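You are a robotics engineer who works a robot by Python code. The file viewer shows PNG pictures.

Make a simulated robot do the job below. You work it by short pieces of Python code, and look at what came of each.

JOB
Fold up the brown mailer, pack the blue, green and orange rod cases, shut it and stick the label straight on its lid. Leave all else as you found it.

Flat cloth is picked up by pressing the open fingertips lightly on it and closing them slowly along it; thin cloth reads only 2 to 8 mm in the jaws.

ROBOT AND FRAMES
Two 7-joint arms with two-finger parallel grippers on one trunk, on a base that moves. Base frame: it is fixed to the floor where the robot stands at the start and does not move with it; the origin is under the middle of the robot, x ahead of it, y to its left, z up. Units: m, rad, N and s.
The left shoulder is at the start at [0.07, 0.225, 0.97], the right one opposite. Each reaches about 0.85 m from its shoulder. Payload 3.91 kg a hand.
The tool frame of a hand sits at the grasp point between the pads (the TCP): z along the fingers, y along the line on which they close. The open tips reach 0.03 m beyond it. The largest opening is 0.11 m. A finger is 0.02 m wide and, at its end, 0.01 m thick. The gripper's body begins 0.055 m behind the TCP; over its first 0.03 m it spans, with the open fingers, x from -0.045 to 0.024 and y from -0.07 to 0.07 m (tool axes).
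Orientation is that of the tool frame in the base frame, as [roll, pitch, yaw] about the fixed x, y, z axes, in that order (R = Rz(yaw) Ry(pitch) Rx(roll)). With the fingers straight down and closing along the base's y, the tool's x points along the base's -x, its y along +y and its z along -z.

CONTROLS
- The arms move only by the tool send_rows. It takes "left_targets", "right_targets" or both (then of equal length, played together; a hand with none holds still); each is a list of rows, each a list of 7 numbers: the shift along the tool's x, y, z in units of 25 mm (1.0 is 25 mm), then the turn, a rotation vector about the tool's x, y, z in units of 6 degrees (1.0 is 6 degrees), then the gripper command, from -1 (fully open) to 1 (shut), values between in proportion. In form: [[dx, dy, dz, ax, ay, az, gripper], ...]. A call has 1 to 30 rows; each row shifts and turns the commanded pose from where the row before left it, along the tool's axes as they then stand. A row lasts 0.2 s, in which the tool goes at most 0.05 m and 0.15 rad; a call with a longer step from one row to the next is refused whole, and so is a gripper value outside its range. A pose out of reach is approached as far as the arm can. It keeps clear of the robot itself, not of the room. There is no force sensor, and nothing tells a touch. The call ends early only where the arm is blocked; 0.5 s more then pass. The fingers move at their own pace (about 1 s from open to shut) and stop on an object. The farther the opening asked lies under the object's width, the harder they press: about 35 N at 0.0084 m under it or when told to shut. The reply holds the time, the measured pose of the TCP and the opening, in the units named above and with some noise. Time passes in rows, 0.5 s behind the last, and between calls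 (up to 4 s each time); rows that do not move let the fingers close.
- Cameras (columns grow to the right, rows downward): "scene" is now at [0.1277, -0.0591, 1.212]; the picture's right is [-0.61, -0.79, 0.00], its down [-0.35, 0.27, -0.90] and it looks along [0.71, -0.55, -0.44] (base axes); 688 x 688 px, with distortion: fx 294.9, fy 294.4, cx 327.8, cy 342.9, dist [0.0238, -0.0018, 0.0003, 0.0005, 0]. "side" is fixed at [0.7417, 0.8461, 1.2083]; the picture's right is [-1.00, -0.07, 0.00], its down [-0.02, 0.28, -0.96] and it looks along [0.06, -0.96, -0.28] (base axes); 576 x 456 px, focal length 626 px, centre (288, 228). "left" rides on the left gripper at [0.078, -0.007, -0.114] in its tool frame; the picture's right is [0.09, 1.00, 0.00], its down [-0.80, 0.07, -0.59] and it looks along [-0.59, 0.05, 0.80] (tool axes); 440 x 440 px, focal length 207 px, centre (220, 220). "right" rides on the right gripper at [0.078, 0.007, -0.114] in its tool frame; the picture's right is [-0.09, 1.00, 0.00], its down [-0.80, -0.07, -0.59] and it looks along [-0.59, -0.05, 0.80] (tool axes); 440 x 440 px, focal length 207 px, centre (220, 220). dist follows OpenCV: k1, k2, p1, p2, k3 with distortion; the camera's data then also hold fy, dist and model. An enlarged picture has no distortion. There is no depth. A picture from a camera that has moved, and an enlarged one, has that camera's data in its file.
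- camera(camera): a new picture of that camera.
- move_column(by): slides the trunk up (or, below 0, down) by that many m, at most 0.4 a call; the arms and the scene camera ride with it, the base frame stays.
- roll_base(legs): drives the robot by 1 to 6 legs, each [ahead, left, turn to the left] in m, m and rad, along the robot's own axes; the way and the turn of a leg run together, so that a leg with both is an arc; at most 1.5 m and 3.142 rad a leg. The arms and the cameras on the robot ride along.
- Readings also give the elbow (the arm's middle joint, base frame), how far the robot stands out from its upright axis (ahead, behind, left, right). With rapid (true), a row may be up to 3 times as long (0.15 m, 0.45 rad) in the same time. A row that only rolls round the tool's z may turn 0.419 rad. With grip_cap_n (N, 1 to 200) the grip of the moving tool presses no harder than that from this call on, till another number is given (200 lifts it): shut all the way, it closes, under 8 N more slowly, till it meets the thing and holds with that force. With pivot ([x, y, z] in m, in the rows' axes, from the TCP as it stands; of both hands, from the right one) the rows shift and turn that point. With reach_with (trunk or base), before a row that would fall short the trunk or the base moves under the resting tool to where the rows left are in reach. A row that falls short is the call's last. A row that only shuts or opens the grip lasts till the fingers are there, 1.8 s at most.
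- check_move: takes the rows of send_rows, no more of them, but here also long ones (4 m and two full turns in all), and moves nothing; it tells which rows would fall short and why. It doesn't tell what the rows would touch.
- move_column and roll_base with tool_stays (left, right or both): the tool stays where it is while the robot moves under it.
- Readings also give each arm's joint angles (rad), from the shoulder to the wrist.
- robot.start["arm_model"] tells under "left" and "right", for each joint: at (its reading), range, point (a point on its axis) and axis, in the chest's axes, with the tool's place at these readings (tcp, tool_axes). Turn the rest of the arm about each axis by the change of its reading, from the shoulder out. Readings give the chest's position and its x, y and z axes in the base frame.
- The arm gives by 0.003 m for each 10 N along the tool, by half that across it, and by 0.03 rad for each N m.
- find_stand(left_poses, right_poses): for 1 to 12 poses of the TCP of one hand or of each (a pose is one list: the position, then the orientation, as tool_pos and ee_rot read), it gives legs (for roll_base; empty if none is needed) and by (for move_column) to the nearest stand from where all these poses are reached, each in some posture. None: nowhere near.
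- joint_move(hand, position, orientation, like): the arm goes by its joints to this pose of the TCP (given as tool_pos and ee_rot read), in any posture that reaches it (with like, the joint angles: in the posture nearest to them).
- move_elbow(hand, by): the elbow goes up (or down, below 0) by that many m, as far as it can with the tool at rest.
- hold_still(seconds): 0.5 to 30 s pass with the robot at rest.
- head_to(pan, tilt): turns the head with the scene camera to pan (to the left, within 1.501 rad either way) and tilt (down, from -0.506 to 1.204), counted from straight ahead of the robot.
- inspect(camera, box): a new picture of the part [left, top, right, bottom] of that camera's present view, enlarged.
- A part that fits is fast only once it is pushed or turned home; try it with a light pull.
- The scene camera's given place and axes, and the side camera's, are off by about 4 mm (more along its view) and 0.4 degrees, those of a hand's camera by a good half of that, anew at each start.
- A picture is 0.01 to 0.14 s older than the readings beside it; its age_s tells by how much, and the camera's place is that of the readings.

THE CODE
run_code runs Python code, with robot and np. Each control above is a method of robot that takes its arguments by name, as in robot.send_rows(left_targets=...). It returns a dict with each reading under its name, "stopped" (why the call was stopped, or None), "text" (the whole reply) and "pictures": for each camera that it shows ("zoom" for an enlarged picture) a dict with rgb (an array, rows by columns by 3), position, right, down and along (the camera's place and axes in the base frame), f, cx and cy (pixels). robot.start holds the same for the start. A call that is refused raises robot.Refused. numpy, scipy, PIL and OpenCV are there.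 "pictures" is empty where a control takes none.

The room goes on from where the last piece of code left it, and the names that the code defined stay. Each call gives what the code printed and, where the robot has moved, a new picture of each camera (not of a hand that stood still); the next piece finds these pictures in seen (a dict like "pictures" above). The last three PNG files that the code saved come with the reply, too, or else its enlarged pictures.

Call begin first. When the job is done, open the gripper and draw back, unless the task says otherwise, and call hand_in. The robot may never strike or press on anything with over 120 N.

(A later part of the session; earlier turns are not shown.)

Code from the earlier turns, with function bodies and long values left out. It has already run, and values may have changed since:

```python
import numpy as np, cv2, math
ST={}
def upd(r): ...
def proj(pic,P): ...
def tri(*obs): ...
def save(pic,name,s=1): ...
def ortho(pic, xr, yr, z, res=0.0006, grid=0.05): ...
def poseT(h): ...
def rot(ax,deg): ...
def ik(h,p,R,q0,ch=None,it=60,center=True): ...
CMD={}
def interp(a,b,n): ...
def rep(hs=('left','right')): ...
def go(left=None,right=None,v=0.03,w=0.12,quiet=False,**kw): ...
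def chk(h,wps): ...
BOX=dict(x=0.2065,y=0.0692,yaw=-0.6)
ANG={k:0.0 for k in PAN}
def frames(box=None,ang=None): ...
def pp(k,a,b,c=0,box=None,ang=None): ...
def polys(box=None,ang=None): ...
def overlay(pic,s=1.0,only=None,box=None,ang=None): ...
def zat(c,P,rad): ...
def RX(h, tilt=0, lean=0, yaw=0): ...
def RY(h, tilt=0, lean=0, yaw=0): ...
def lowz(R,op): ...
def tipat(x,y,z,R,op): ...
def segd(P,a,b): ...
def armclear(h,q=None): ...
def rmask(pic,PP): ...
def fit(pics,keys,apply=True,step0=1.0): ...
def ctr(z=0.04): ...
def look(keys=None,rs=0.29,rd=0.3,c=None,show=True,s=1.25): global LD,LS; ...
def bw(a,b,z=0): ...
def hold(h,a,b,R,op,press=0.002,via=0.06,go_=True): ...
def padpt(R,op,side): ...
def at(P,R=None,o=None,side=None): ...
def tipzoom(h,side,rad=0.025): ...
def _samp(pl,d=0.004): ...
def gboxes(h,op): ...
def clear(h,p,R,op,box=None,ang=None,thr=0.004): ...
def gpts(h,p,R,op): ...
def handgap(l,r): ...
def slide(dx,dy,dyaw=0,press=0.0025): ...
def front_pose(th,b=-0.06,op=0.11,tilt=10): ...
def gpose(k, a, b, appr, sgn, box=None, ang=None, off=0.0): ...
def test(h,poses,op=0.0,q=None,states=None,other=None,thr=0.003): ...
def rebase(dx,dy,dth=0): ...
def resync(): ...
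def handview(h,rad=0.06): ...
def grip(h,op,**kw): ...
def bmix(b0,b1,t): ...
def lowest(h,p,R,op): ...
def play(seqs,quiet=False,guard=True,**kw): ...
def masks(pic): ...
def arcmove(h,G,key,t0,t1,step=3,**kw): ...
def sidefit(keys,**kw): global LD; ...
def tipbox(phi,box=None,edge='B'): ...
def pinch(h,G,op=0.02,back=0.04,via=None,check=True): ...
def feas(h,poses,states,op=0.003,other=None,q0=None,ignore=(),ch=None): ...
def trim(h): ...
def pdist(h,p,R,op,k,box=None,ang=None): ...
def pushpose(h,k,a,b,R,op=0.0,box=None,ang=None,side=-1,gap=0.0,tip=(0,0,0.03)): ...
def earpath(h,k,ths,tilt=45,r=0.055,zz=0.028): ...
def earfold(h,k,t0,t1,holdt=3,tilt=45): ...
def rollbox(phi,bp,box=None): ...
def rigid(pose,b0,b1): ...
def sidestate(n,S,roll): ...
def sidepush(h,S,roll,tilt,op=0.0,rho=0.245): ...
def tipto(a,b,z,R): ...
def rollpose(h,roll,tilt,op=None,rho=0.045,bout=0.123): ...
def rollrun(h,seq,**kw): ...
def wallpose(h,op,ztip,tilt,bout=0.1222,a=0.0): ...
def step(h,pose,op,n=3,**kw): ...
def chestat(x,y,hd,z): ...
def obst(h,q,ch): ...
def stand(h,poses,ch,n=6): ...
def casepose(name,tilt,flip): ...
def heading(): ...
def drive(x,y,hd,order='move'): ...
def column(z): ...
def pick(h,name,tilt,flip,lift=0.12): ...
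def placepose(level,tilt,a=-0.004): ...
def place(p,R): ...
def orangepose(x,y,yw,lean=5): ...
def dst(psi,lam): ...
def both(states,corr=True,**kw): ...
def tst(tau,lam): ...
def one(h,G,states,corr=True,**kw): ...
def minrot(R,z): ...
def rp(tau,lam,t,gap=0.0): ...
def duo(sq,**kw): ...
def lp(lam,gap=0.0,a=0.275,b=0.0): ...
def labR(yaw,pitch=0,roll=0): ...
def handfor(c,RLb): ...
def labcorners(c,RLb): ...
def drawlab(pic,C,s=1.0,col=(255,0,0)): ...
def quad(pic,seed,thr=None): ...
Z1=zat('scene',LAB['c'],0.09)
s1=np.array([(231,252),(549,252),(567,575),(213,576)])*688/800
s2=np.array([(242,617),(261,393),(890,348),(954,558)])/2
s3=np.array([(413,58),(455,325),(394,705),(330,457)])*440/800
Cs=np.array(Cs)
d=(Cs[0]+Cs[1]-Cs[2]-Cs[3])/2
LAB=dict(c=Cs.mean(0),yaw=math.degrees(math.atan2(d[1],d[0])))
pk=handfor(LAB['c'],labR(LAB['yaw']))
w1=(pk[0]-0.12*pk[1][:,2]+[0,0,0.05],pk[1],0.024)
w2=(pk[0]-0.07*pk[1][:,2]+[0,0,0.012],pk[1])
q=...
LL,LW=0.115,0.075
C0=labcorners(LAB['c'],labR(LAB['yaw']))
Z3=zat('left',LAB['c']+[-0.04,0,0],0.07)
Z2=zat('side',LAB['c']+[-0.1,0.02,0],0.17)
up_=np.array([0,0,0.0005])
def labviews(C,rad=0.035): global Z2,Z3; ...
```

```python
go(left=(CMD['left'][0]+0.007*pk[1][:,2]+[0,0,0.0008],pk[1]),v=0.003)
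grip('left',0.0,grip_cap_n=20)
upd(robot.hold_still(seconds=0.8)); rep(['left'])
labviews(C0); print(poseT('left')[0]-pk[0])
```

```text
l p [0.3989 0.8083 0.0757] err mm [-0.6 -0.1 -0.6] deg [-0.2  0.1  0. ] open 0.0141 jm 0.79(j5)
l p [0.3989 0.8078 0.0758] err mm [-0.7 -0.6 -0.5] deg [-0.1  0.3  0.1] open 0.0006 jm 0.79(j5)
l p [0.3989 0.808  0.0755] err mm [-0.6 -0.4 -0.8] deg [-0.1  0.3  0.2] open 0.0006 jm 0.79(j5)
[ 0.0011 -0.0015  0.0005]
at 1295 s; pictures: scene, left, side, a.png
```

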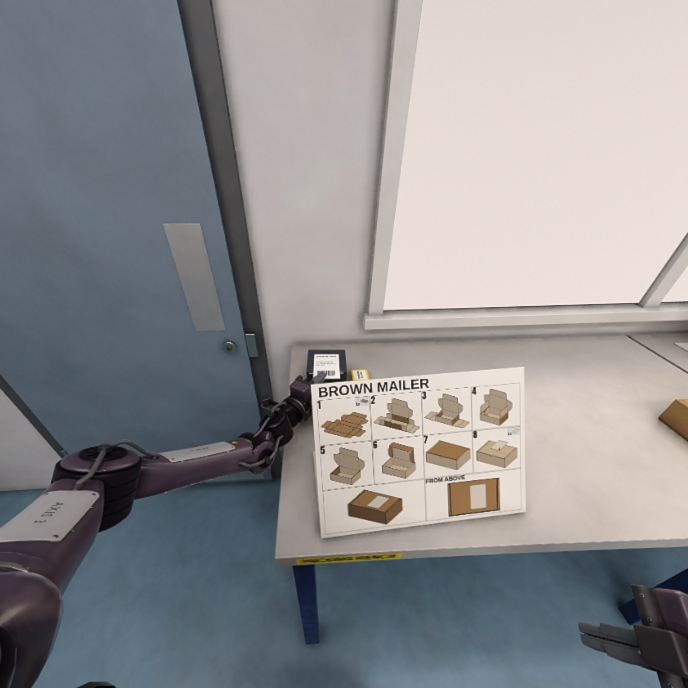

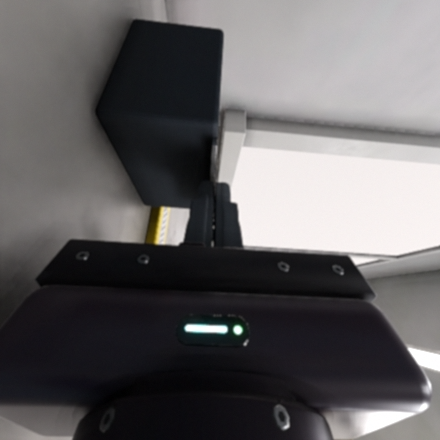

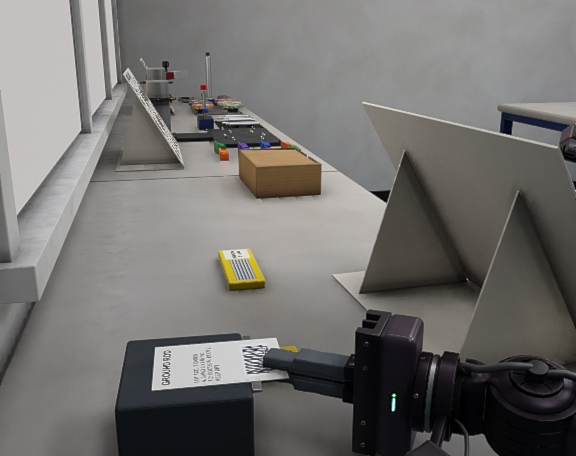

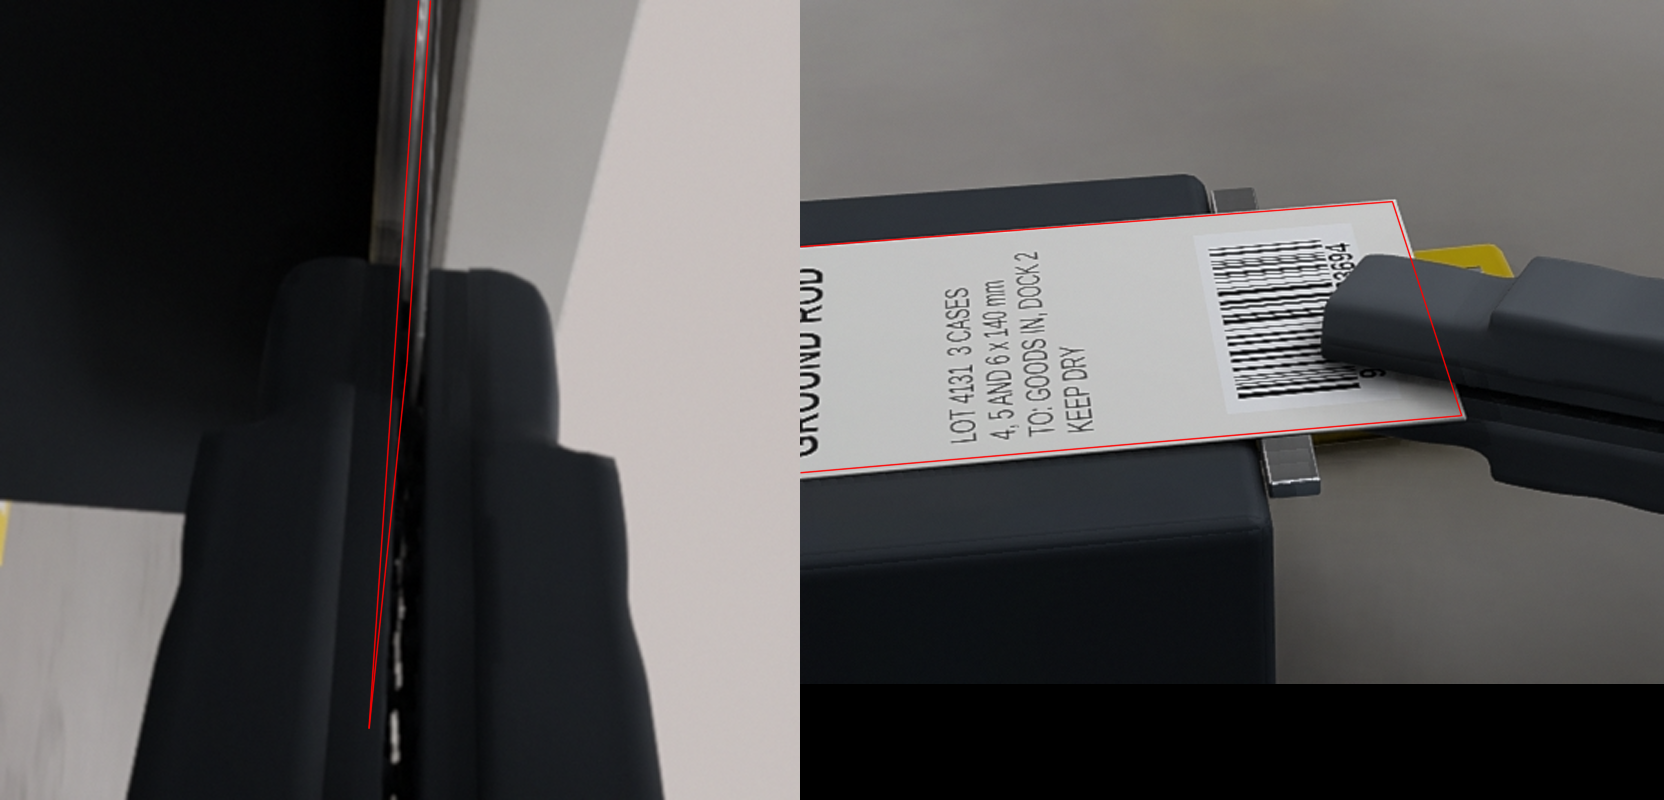

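```python
p,R=poseT('left'); LREL=(R.T@(LAB['c']+[0,0,0.0005]-p),R.T@labR(LAB['yaw']))
def labnow(pose=None):
    p,R=pose or poseT('left'); return p+R@LREL[0],R@LREL[1]
go(left=(CMD['left'][0]+[-0.004,0.0002,0.008],),v=0.0015)
C=labcorners(*labnow())
Z3=zat('left',C.mean(0),0.075); Z2=zat('side',C.mean(0)+[-0.02,0,0],0.11)
save(np.hstack([drawlab(Z3,C,800/440),np.vstack([drawlab(Z2,C,1.5),np.zeros((800-684,864,3),np.uint8)])]),'a.png')
```

```text
l p [0.395  0.8091 0.0835] err mm [-0.6  0.6 -0.8] deg [-0.1  0.3  0.1] open 0.0006 jm 0.80(j5)
at 1296 s; pictures: scene, left, side, a.png
```

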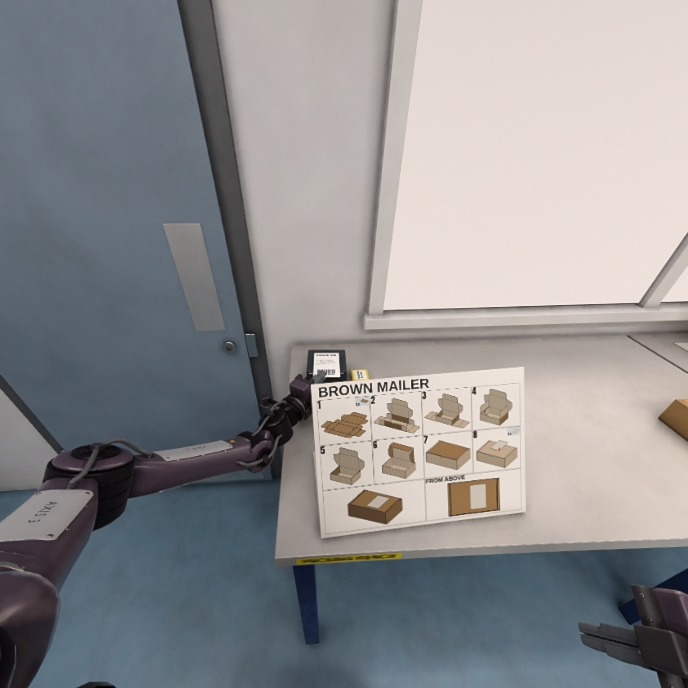

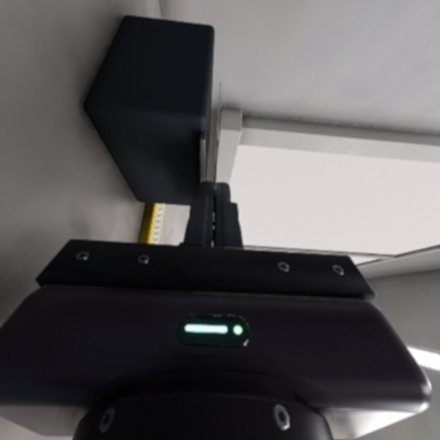

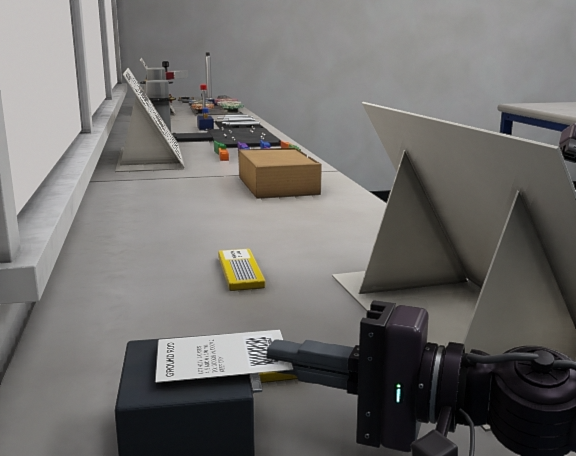

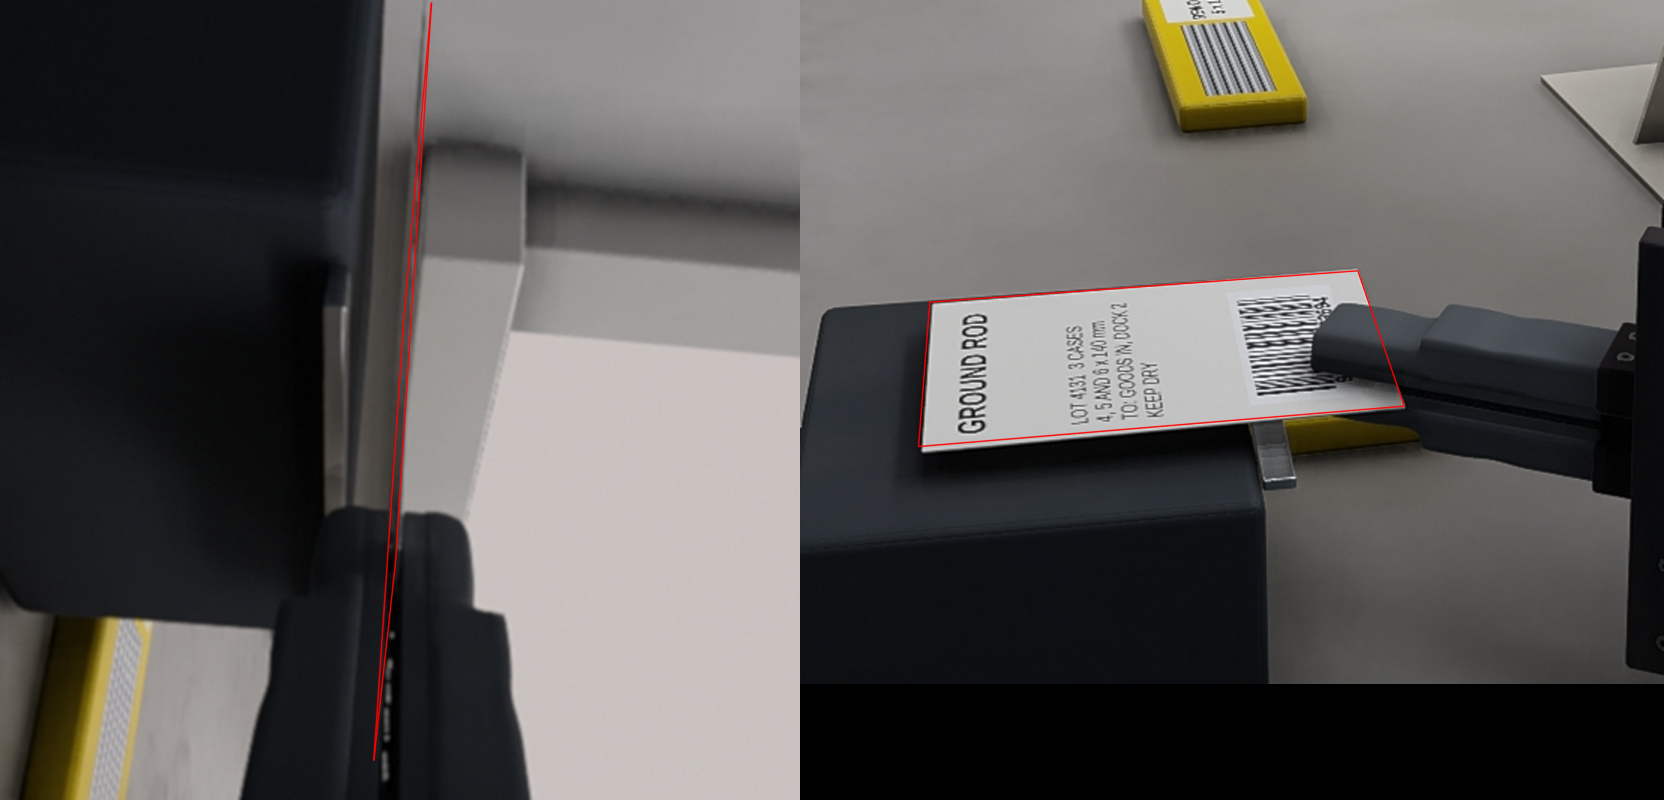

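```python
R=CMD['left'][1]
go(left=[(CMD['left'][0]+[-0.01,0.005,0.05],R),(np.array([0.31,0.91,0.16]),R),(np.array([0.20,0.99,0.18]),R)],v=0.015)
print(obst('left',ST['left_joint angles'],None))
drive(-0.68,0.84,-20)
column(0.46)
drive(-0.68,0.84,0)
rep(); C=labcorners(*labnow()); print(C.round(3))
upd(robot.head_to(pan=0.2,tilt=0.7))
save(drawlab(zat('scene',C.mean(0),0.12),C,1.2),'a.png')
```

```text
l p [0.1999 0.9884 0.179 ] err mm [-0.1 -1.6 -1. ] deg [-0.  -0.1  0.1] open 0.0006 jm 0.41(j4)
(0.133, 0.597)
chest [-0.68    0.8367  0.4095] -19.2
chest [-0.68    0.8422  0.4588] -0.2
l p [-0.2033  1.1812  0.2316] err mm [-0.1  0.5  0.3] deg [0. 0. 0.] open 0.0006 jm 0.41(j4)
r p [-0.3409  0.5653  0.1667] err mm [ 0.5 -1.   0.5] deg [0. 0. 0.] open 0.0001 jm 0.17(j4)
[[-0.09   1.234  0.233]
 [-0.067  1.162  0.233]
 [-0.177  1.127  0.232]
 [-0.2    1.199  0.232]]
at 1313 s; pictures: scene, right, left, side, a.png
```

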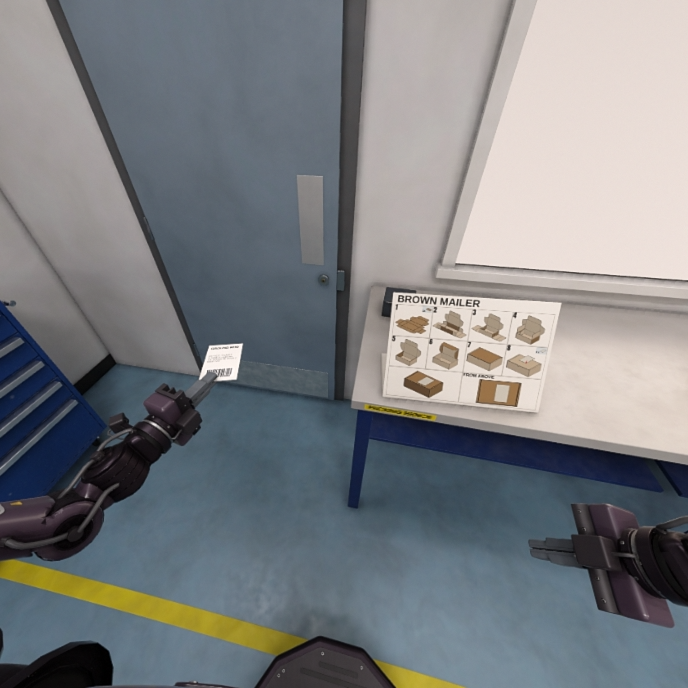

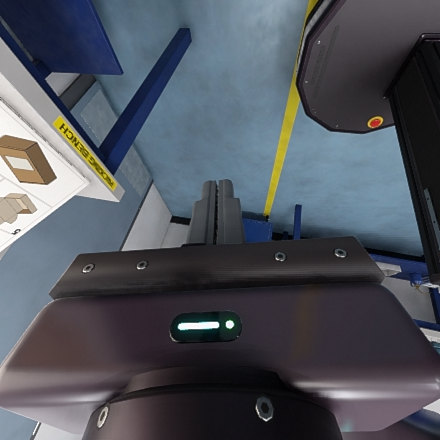

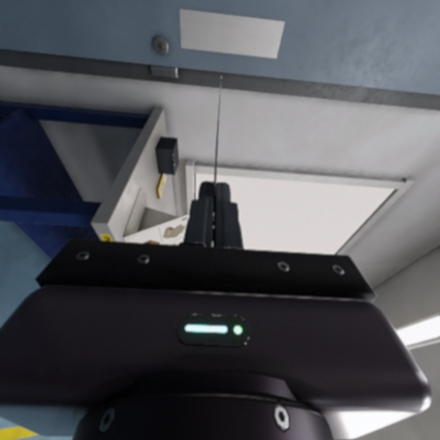

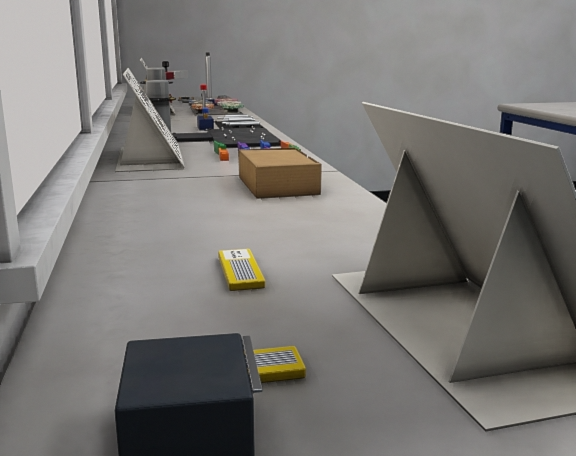

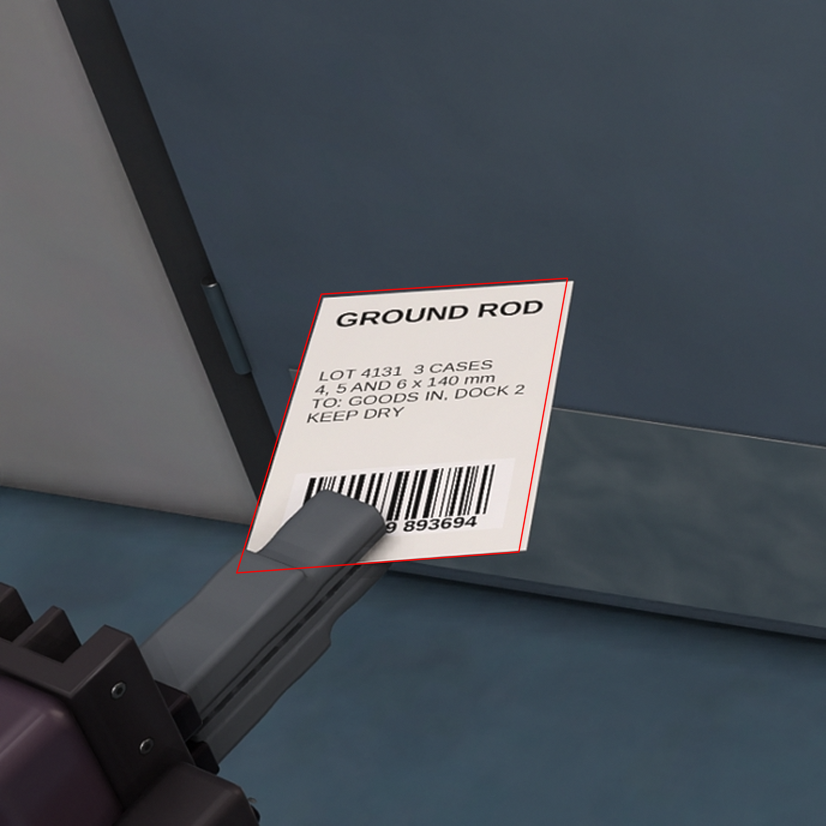

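```python
def lidtop(a,b,box=None):
    # point on the lid's top face above box coords (a,b)
    s=0.077-a; return pp('lid',0.150+s,b,-0.0011,box=box)
def labpose(beta=11.5,h=0.0,da=0.0,db=0.0,dyaw=0.0,roll=0.0):
    # far edge h above its place on the lid; beta = pitch from level
    RLb=labR(BOX['yaw']+dyaw,beta,roll); e=lidtop(LL/2+da,-0.020+db)+[0,0,h+0.0003]
    c=e-RLb[:,0]*LL/2; R=RLb@LREL[1].T; return c-R@LREL[0],R
RPn=RX('right',22,0,BOX['yaw'])
def pinpose(e=0.008,gap=0.0,b=-0.020,beta=11.5):
    P=lidtop(LL/2-e+0.010,b); z=P[2]+e*math.tan(math.radians(beta))+0.0005+gap
    p=tipat(P[0],P[1],z,RPn,0.0); return p,RPn
for cx,cy,cz in((-0.34,-0.25,0.46),(-0.36,-0.232,0.46),(-0.34,-0.25,0.42)):
    ch=chestat(cx,cy,0,cz)
    for beta in (10,11.5):
        PLc=[labpose(beta,0.06),labpose(beta,0.0),labpose(beta,0.008,da=-0.04)]
        print(cx,cy,cz,beta,feas('left',PLc,[(BOX,ANG)]*3,op=0.005,q0=ST['left_joint angles'],ch=ch,other=(*pinpose(),0.0)))
    print('   right',feas('right',[pinpose(gap=0.06),pinpose()],[(BOX,ANG)]*2,op=0.0,q0=[1.4,0.6,-1.5,1.4,-1,0.3,0.9],ch=ch))
print(lidtop(0.0575,-0.02),lidtop(-0.0575,-0.02),labpose()[0],pinpose()[0])
drive(-0.68,-0.25,0)
drive(-0.34,-0.25,0)
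upd(robot.head_to(pan=0.0,tilt=0.8)); rep()
```

```text
-0.34 -0.25 0.46 10 ('m0.54 e0.000', array([ 0.5,  0.7, -1.5,  2. ,  0.7, -0.4, -0.8]), {}, 0.0376, None)
-0.34 -0.25 0.46 11.5 ('m0.53 e0.000', array([ 0.5,  0.8, -1.5,  2. ,  0.7, -0.4, -0.8]), {}, 0.0367, None)
   right ('m0.34 e0.000', array([ 1.6,  0.2, -1.8,  0.9, -1.1,  0.4,  0.8]), {'tip+:lid': 1.7, 'tip-:lid': 1.4}, None, None)
-0.36 -0.232 0.46 10 ('m0.62 e0.000', array([ 0.6,  0.7, -1.4,  1.9,  0.7, -0.4, -0.8]), {}, 0.0376, None)
-0.36 -0.232 0.46 11.5 ('m0.60 e0.000', array([ 0.6,  0.7, -1.4,  1.9,  0.6, -0.5, -0.8]), {}, 0.0367, None)
   right ('m0.34 e0.000', array([ 1.6,  0.1, -1.9,  0.7, -1.1,  0.5,  0.7]), {'tip+:lid': 1.7, 'tip-:lid': 1.4}, None, None)
-0.34 -0.25 0.42 10 ('m0.44 e0.000', array([ 0.6,  0.8, -1.4,  2.1,  0.7, -0.5, -0.8]), {}, 0.0376, None)
-0.34 -0.25 0.42 11.5 ('m0.42 e0.000', array([ 0.6,  0.8, -1.4,  2.1,  0.6, -0.5, -0.8]), {}, 0.0367, None)
   right ('m0.33 e0.000', array([ 1.7,  0.2, -1.8,  0.9, -1.1,  0.5,  0.8]), {'tip+:lid': 1.7, 'tip-:lid': 1.4}, None, None)
[ 0.2709 -0.2481  0.0748] [ 0.156  -0.2522  0.0721] [ 0.1488 -0.2309  0.0998] [ 0.2733 -0.2593  0.1079]
chest [-0.6997 -0.2552  0.4578] -2.2
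chest [-0.3305 -0.2517  0.4579] -0.5
l p [0.1465 0.0877 0.232 ] err mm [-0.9  1.7  1. ] deg [0. 0. 0.] open 0.0006 jm 0.41(j4)
r p [ 0.0077 -0.529   0.1676] err mm [ 0.3 -0.1  0.4] deg [0. 0. 0.] open 0.0001 jm 0.17(j4)
at 1327 s; pictures: scene, right, left, side
```

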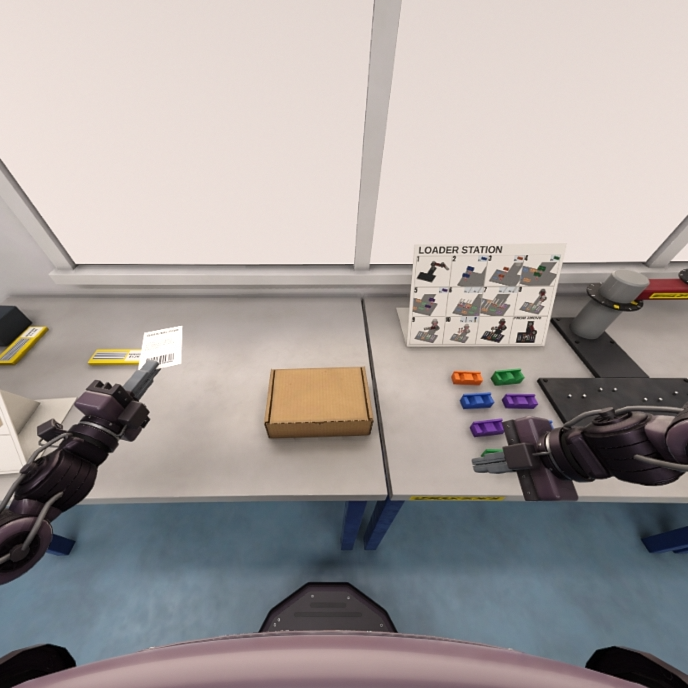

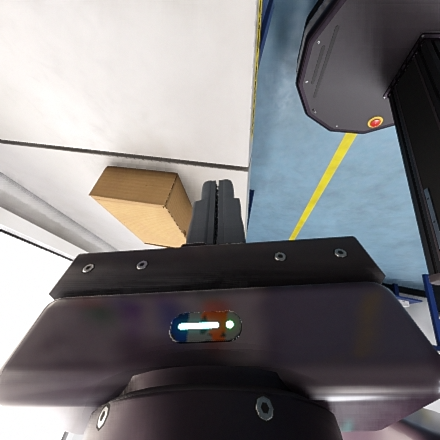

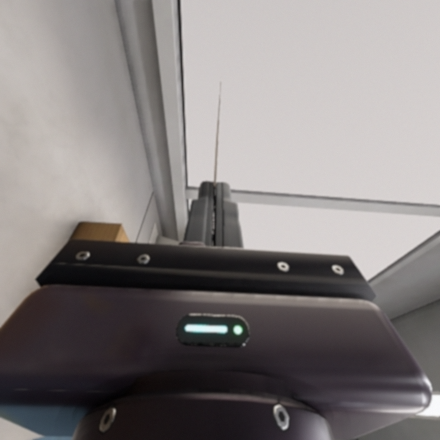

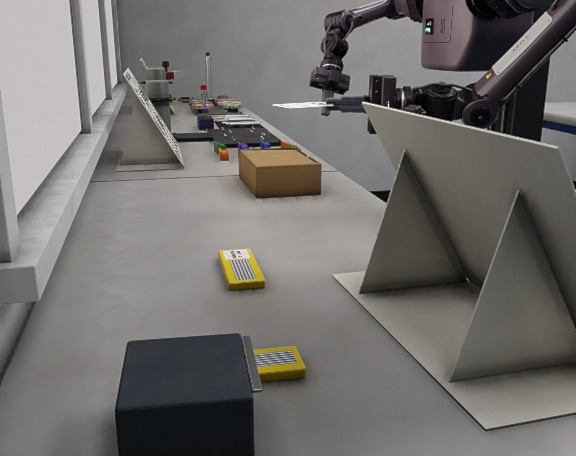

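```python
ZS=zat('scene',np.array([0.212,-0.23,0.075]),0.16)
O=ortho(ZS,(0.11,0.31),(-0.375,-0.085),0.0755,res=0.00025,grid=0.02); save(O,'b.png')
hov=labpose(11,0.02)
w1=(hov[0]+[0,0.1,0.07],hov[1])
pr=pinpose(gap=0.05); pr=(pr[0]+[0,-0.08,0.0],pr[1],0.0)
go(left=[w1,hov],right=[(np.array([0.12,-0.46,0.18]),RPn),pr],v=0.02,w=0.08)
trim('left'); trim('right'); rep()
C=labcorners(*labnow())
Z1=zat('scene',np.array([0.212,-0.24,0.08]),0.15); Z2=zat('side',np.array([0.2,-0.25,0.09]),0.12); Z4=zat('right',np.array([0.22,-0.25,0.09]),0.11)
save(np.hstack([drawlab(Z1,C,800/688),drawlab(Z4,C,800/440)]),'a.png'); save(drawlab(Z2,C,1.8),'c.png')
```

```text
l p [ 0.1494 -0.2301  0.1195] err mm [0.8 0.8 0.8] deg [-0.2 -0.  -0.1] open 0.0006 jm 0.63(j4)
r p [ 0.2745 -0.3396  0.1555] err mm [ 1.2 -0.4 -2.4] deg [ 0.  -0.  -0.1] open 0.0001 jm 0.24(j5)
l p [ 0.1485 -0.2308  0.1187] err mm [-0.   0.1 -0. ] deg [-0.2  0.1 -0.2] open 0.0006 jm 0.62(j4)
r p [ 0.2731 -0.3382  0.1573] err mm [-0.1  1.1 -0.6] deg [ 0.  -0.  -0.1] open 0.0001 jm 0.23(j5)
at 1332 s; pictures: scene, right, left, side, b.png, a.png, c.png
```

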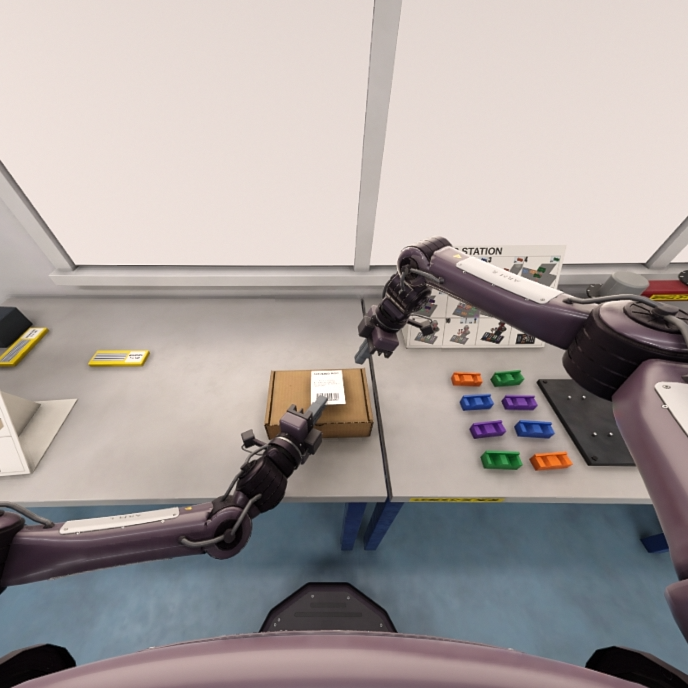

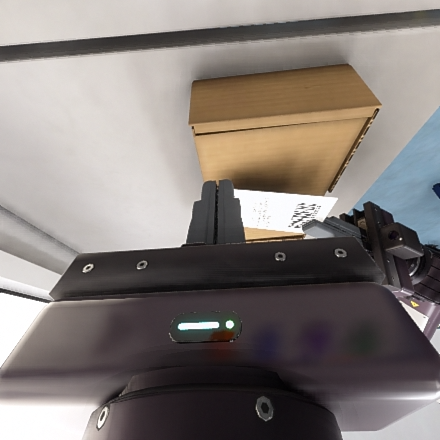

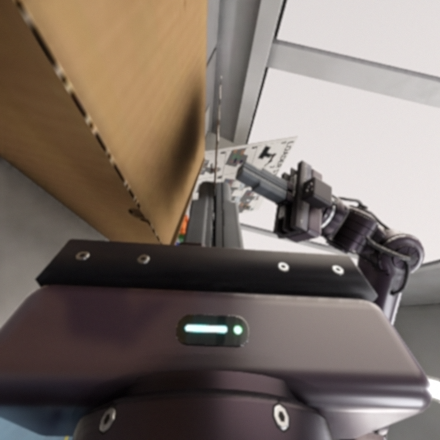

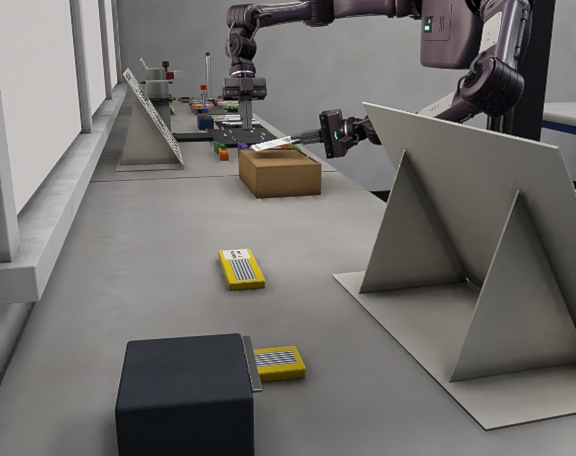

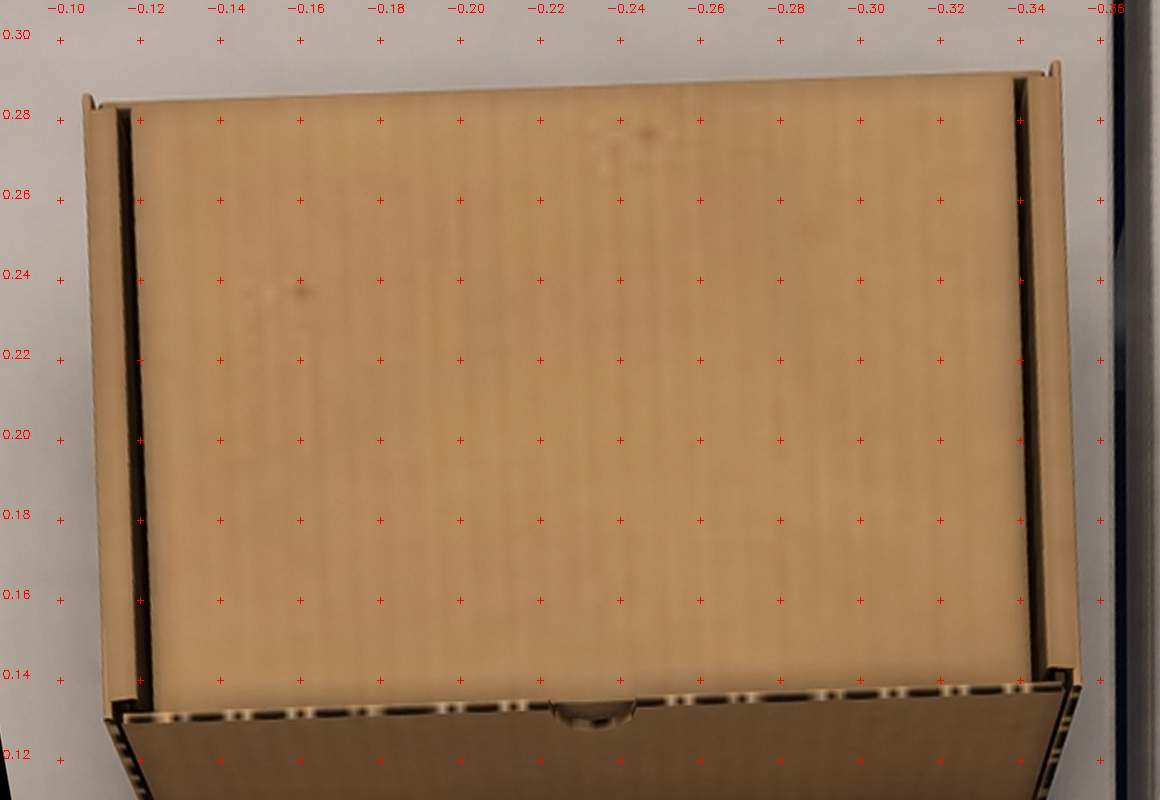

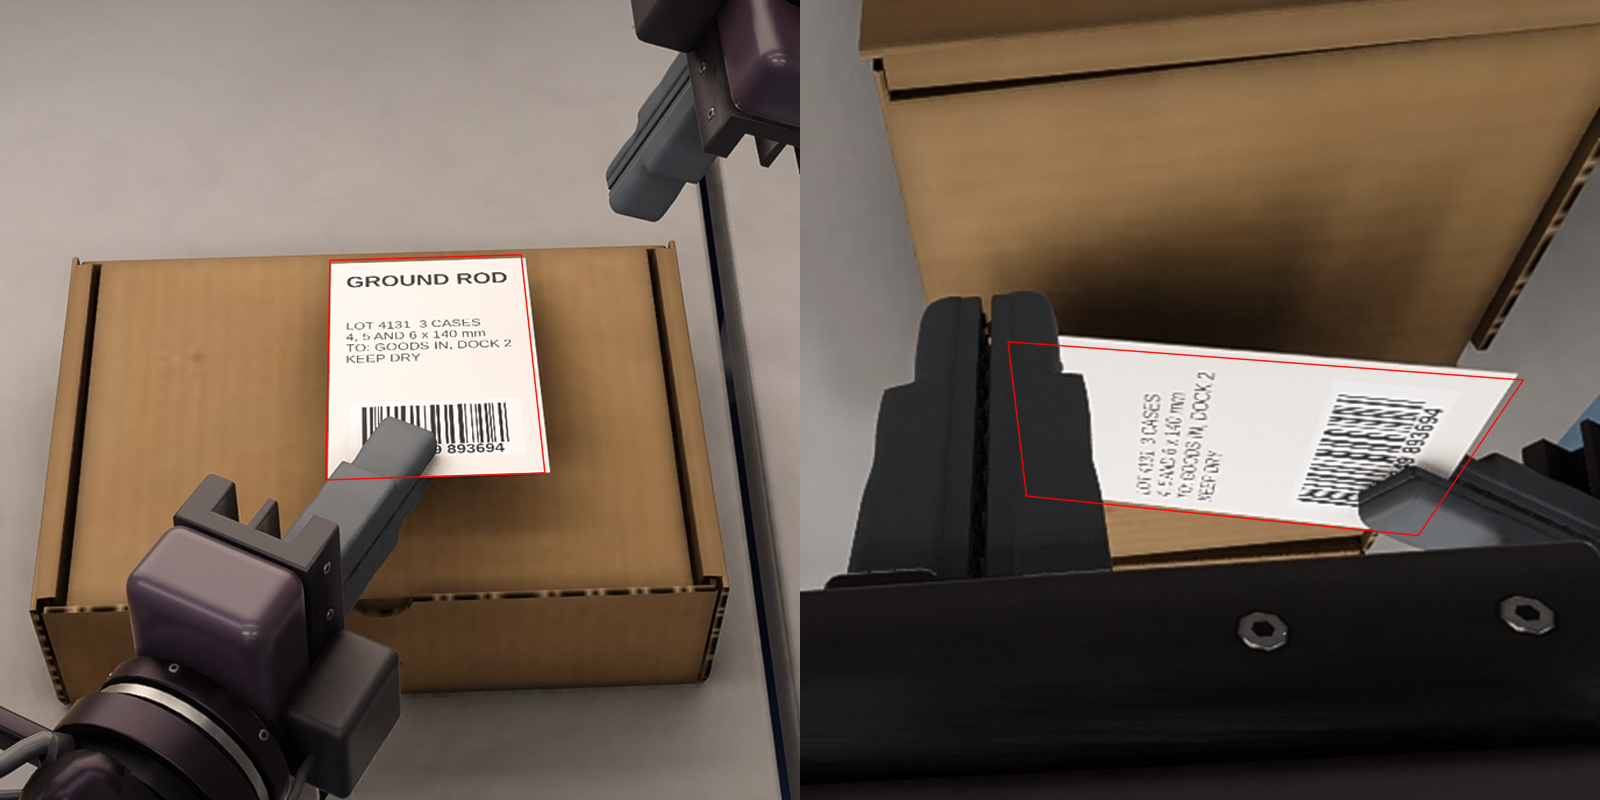

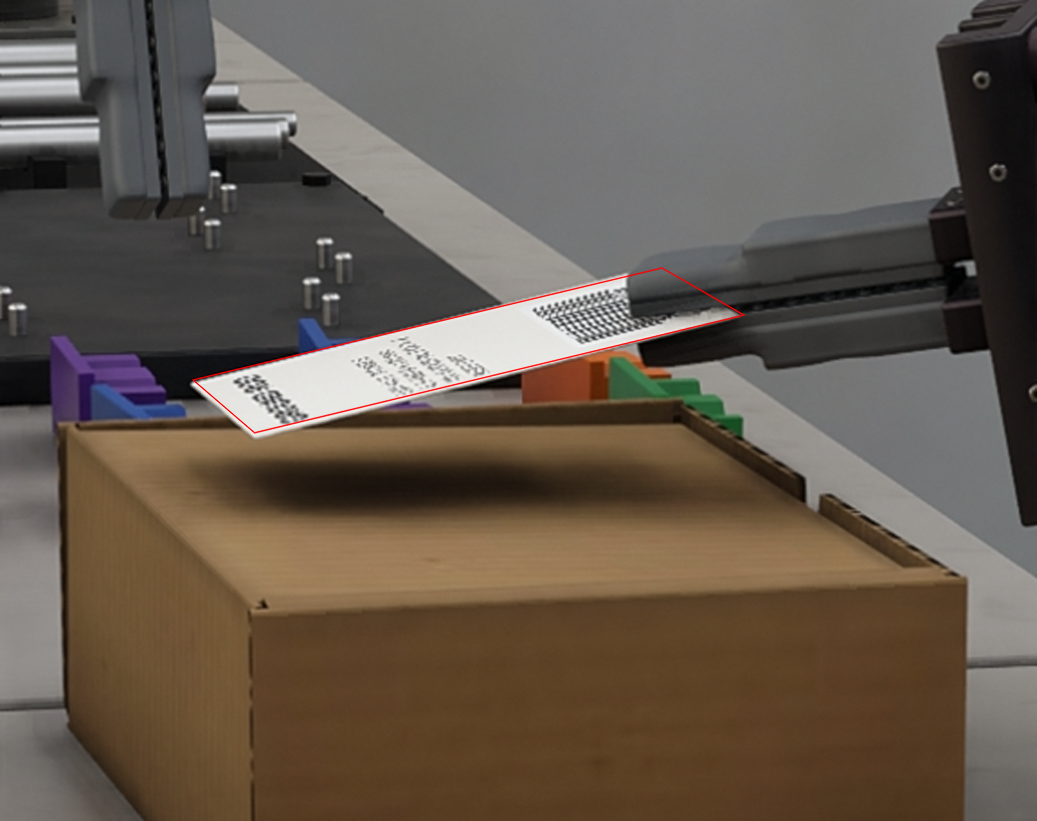

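```python
BOX.update(x=0.212,y=-0.2305,yaw=1.92); ANG['lid']=91.6
def edgefit(pic,c,RLb,segs=None,res=0.0001):
    # measure the label's outline in its own plane: returns offsets (u,v) and yaw error
    def prof(P):
        uv=proj(pic,P.reshape(-1,3)).astype(np.float32).reshape(*P.shape[:2],2)
        return cv2.remap(pic['rgb'][:,:,2].astype(np.float32),uv[...,0]-0.5,uv[...,1]-0.5,cv2.INTER_LINEAR)
    out={}; ds=np.arange(-0.006,0.006,res)
    for nm,ax,sg,rng in segs or (('L',1,1,(-0.035,0.054)),('R',1,-1,(-0.054,0.054)),('B',0,1,(-0.034,0.034))):
        ts=np.linspace(*rng,25); half=(LW if ax==1 else LL)/2
        loc=np.zeros((len(ts),len(ds),3)); loc[...,ax]=sg*(half+ds)[None,:]; loc[...,1-ax]=ts[:,None]
        I=prof(loc@RLb.T+c); e=[]
        for row in I:
            lo=np.median(row[-15:]); hi=np.percentile(row,85); k=np.where(row>(lo+hi)/2)[0].max(); e.append(sg*(half+ds[k]))
        k,b0=np.polyfit(ts,e,1); out[nm]=(round(b0*1000,2),round(math.degrees(math.atan(k))*(1 if ax==1 else -1),2),round(np.std(np.array(e)-k*ts-b0)*1000,2))
    return out
c_,R_=labnow(); Z1=zat('scene',c_,0.08); E=edgefit(Z1,c_,R_); print(E)
dyaw=(E['L'][1]+E['R'][1])/2; dv=(E['L'][0]+E['R'][0])/2000
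LREL=(LREL[0]+LREL[1]@np.array([0,dv,0]),LREL[1]@rot('z',dyaw))
go(left=labpose(8.5,0.003),v=0.003,w=0.01)
def labshow():
    global Z1,Z2,Z3,Z4
    c_,R_=labnow(); C=labcorners(c_,R_)
    Z1=zat('scene',np.array([0.212,-0.24,0.08]),0.14); Z2=zat('side',np.array([0.21,-0.25,0.085]),0.09); Z3=zat('left',c_,0.075)
    save(np.hstack([drawlab(Z1,C,800/688),drawlab(Z3,C,800/440)]),'a.png'); save(Z2,'c.png',2)
labshow()
```

```text
{'L': (np.float64(36.9), 0.04, np.float64(0.03)), 'R': (np.float64(-38.97), 0.18, np.float64(0.03)), 'B': (np.float64(55.36), 0.18, np.float64(0.05))}
l p [ 0.1467 -0.2301  0.0969] err mm [-0.3 -0.2  0.6] deg [-0.   0.1  0.1] open 0.0006 jm 0.60(j5)
at 1334 s; pictures: scene, left, side, a.png, c.png
```

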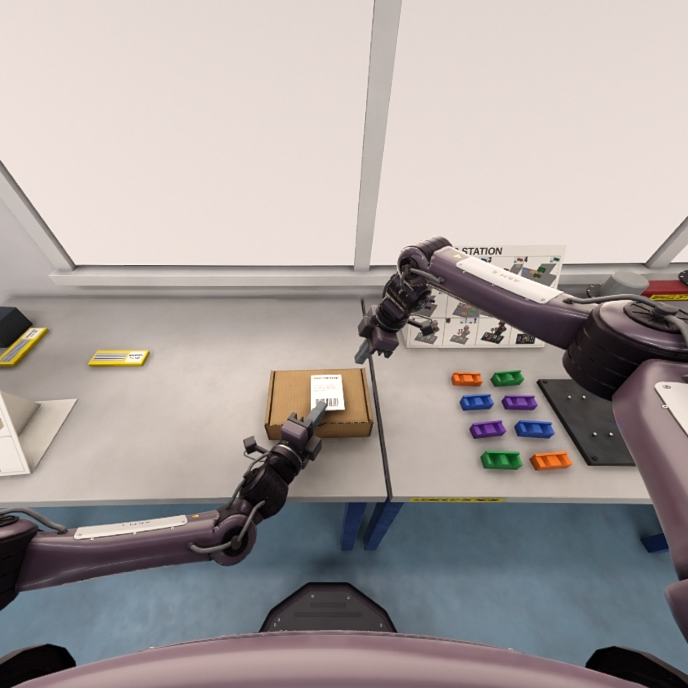

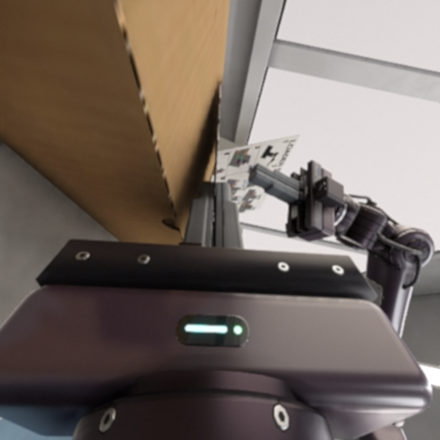

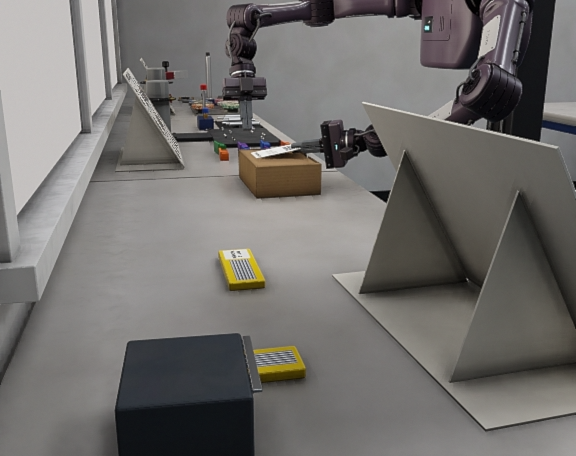

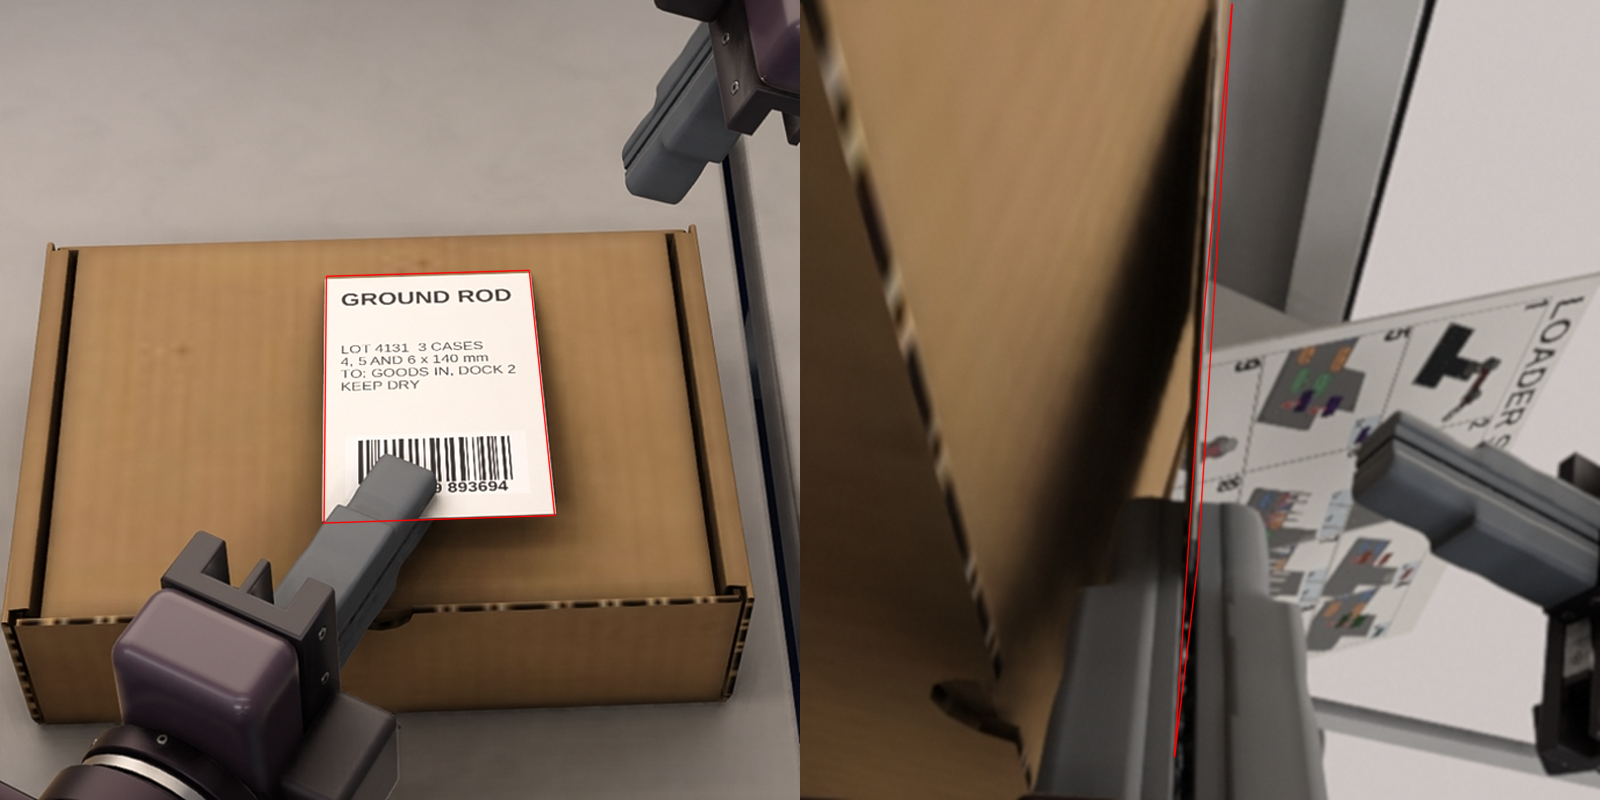

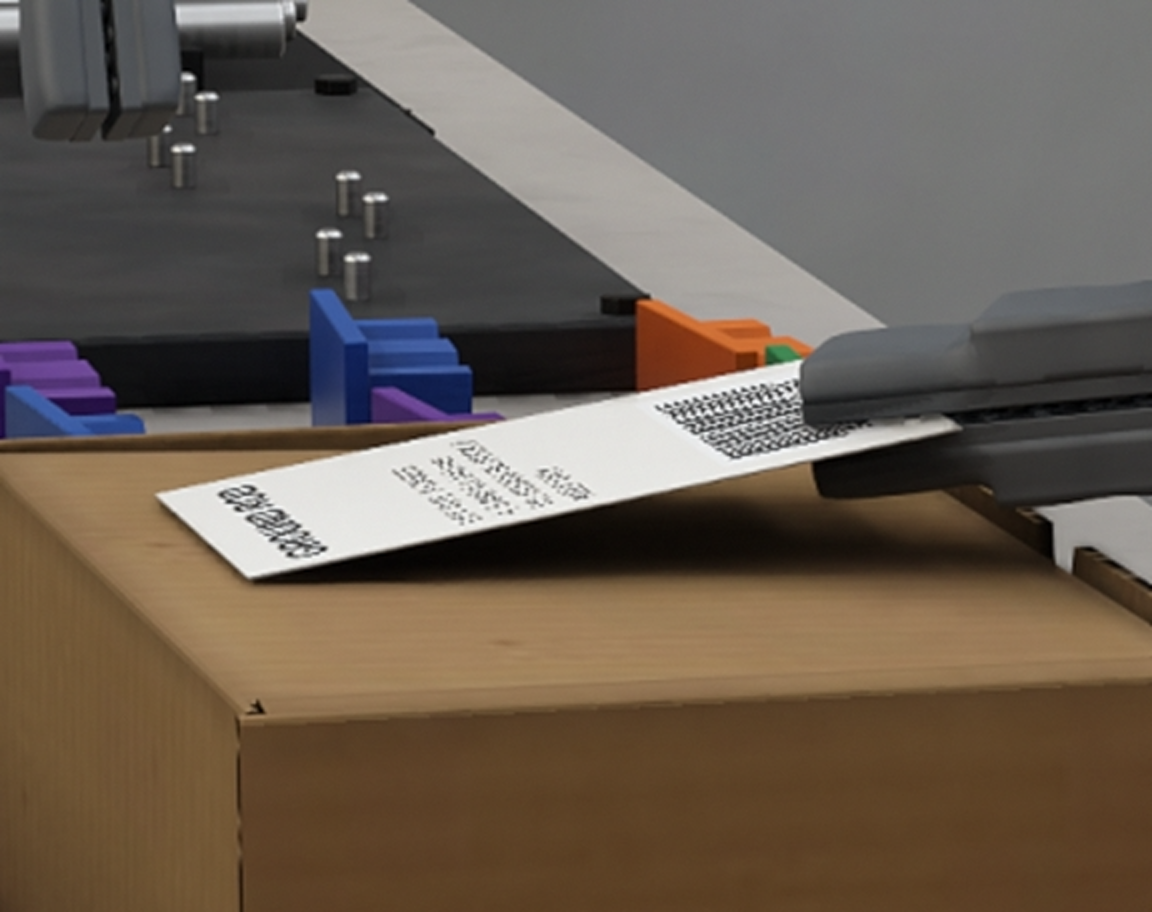

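```python
RPn=RX('right',22,0,BOX['yaw'])
pn=pinpose(e=0.009,gap=0.008,b=-0.022,beta=8.5)
go(left=labpose(8.5,0.0005),v=0.001)
go(right=[(pn[0]+[0,-0.01,0.02],RPn),pn],v=0.01)
labshow(); c_,R_=labnow(); print(edgefit(zat('scene',c_,0.08),c_,R_,segs=(('L',1,1,(-0.035,0.035)),('R',1,-1,(-0.054,0.02)))), math.degrees(math.atan2(R_[1,0],R_[0,0])))
Z4=zat('right',lidtop(0.055,-0.025),0.04); save(Z4,'b.png',1.8)
```

```text
l p [ 0.1464 -0.2292  0.0935] err mm [-0.6  0.7 -0.3] deg [-0.   0.1 -0. ] open 0.0007 jm 0.60(j5)
r p [ 0.2718 -0.2611  0.1153] err mm [ 0.2  0.6 -0.2] deg [ 0. -0.  0.] open 0.0001 jm 0.31(j5)
{'L': (np.float64(37.15), 0.29, np.float64(0.03)), 'R': (np.float64(-38.89), 0.23, np.float64(0.03))} 2.00723522051315
at 1339 s; pictures: scene, right, side, a.png, c.png, b.png
```

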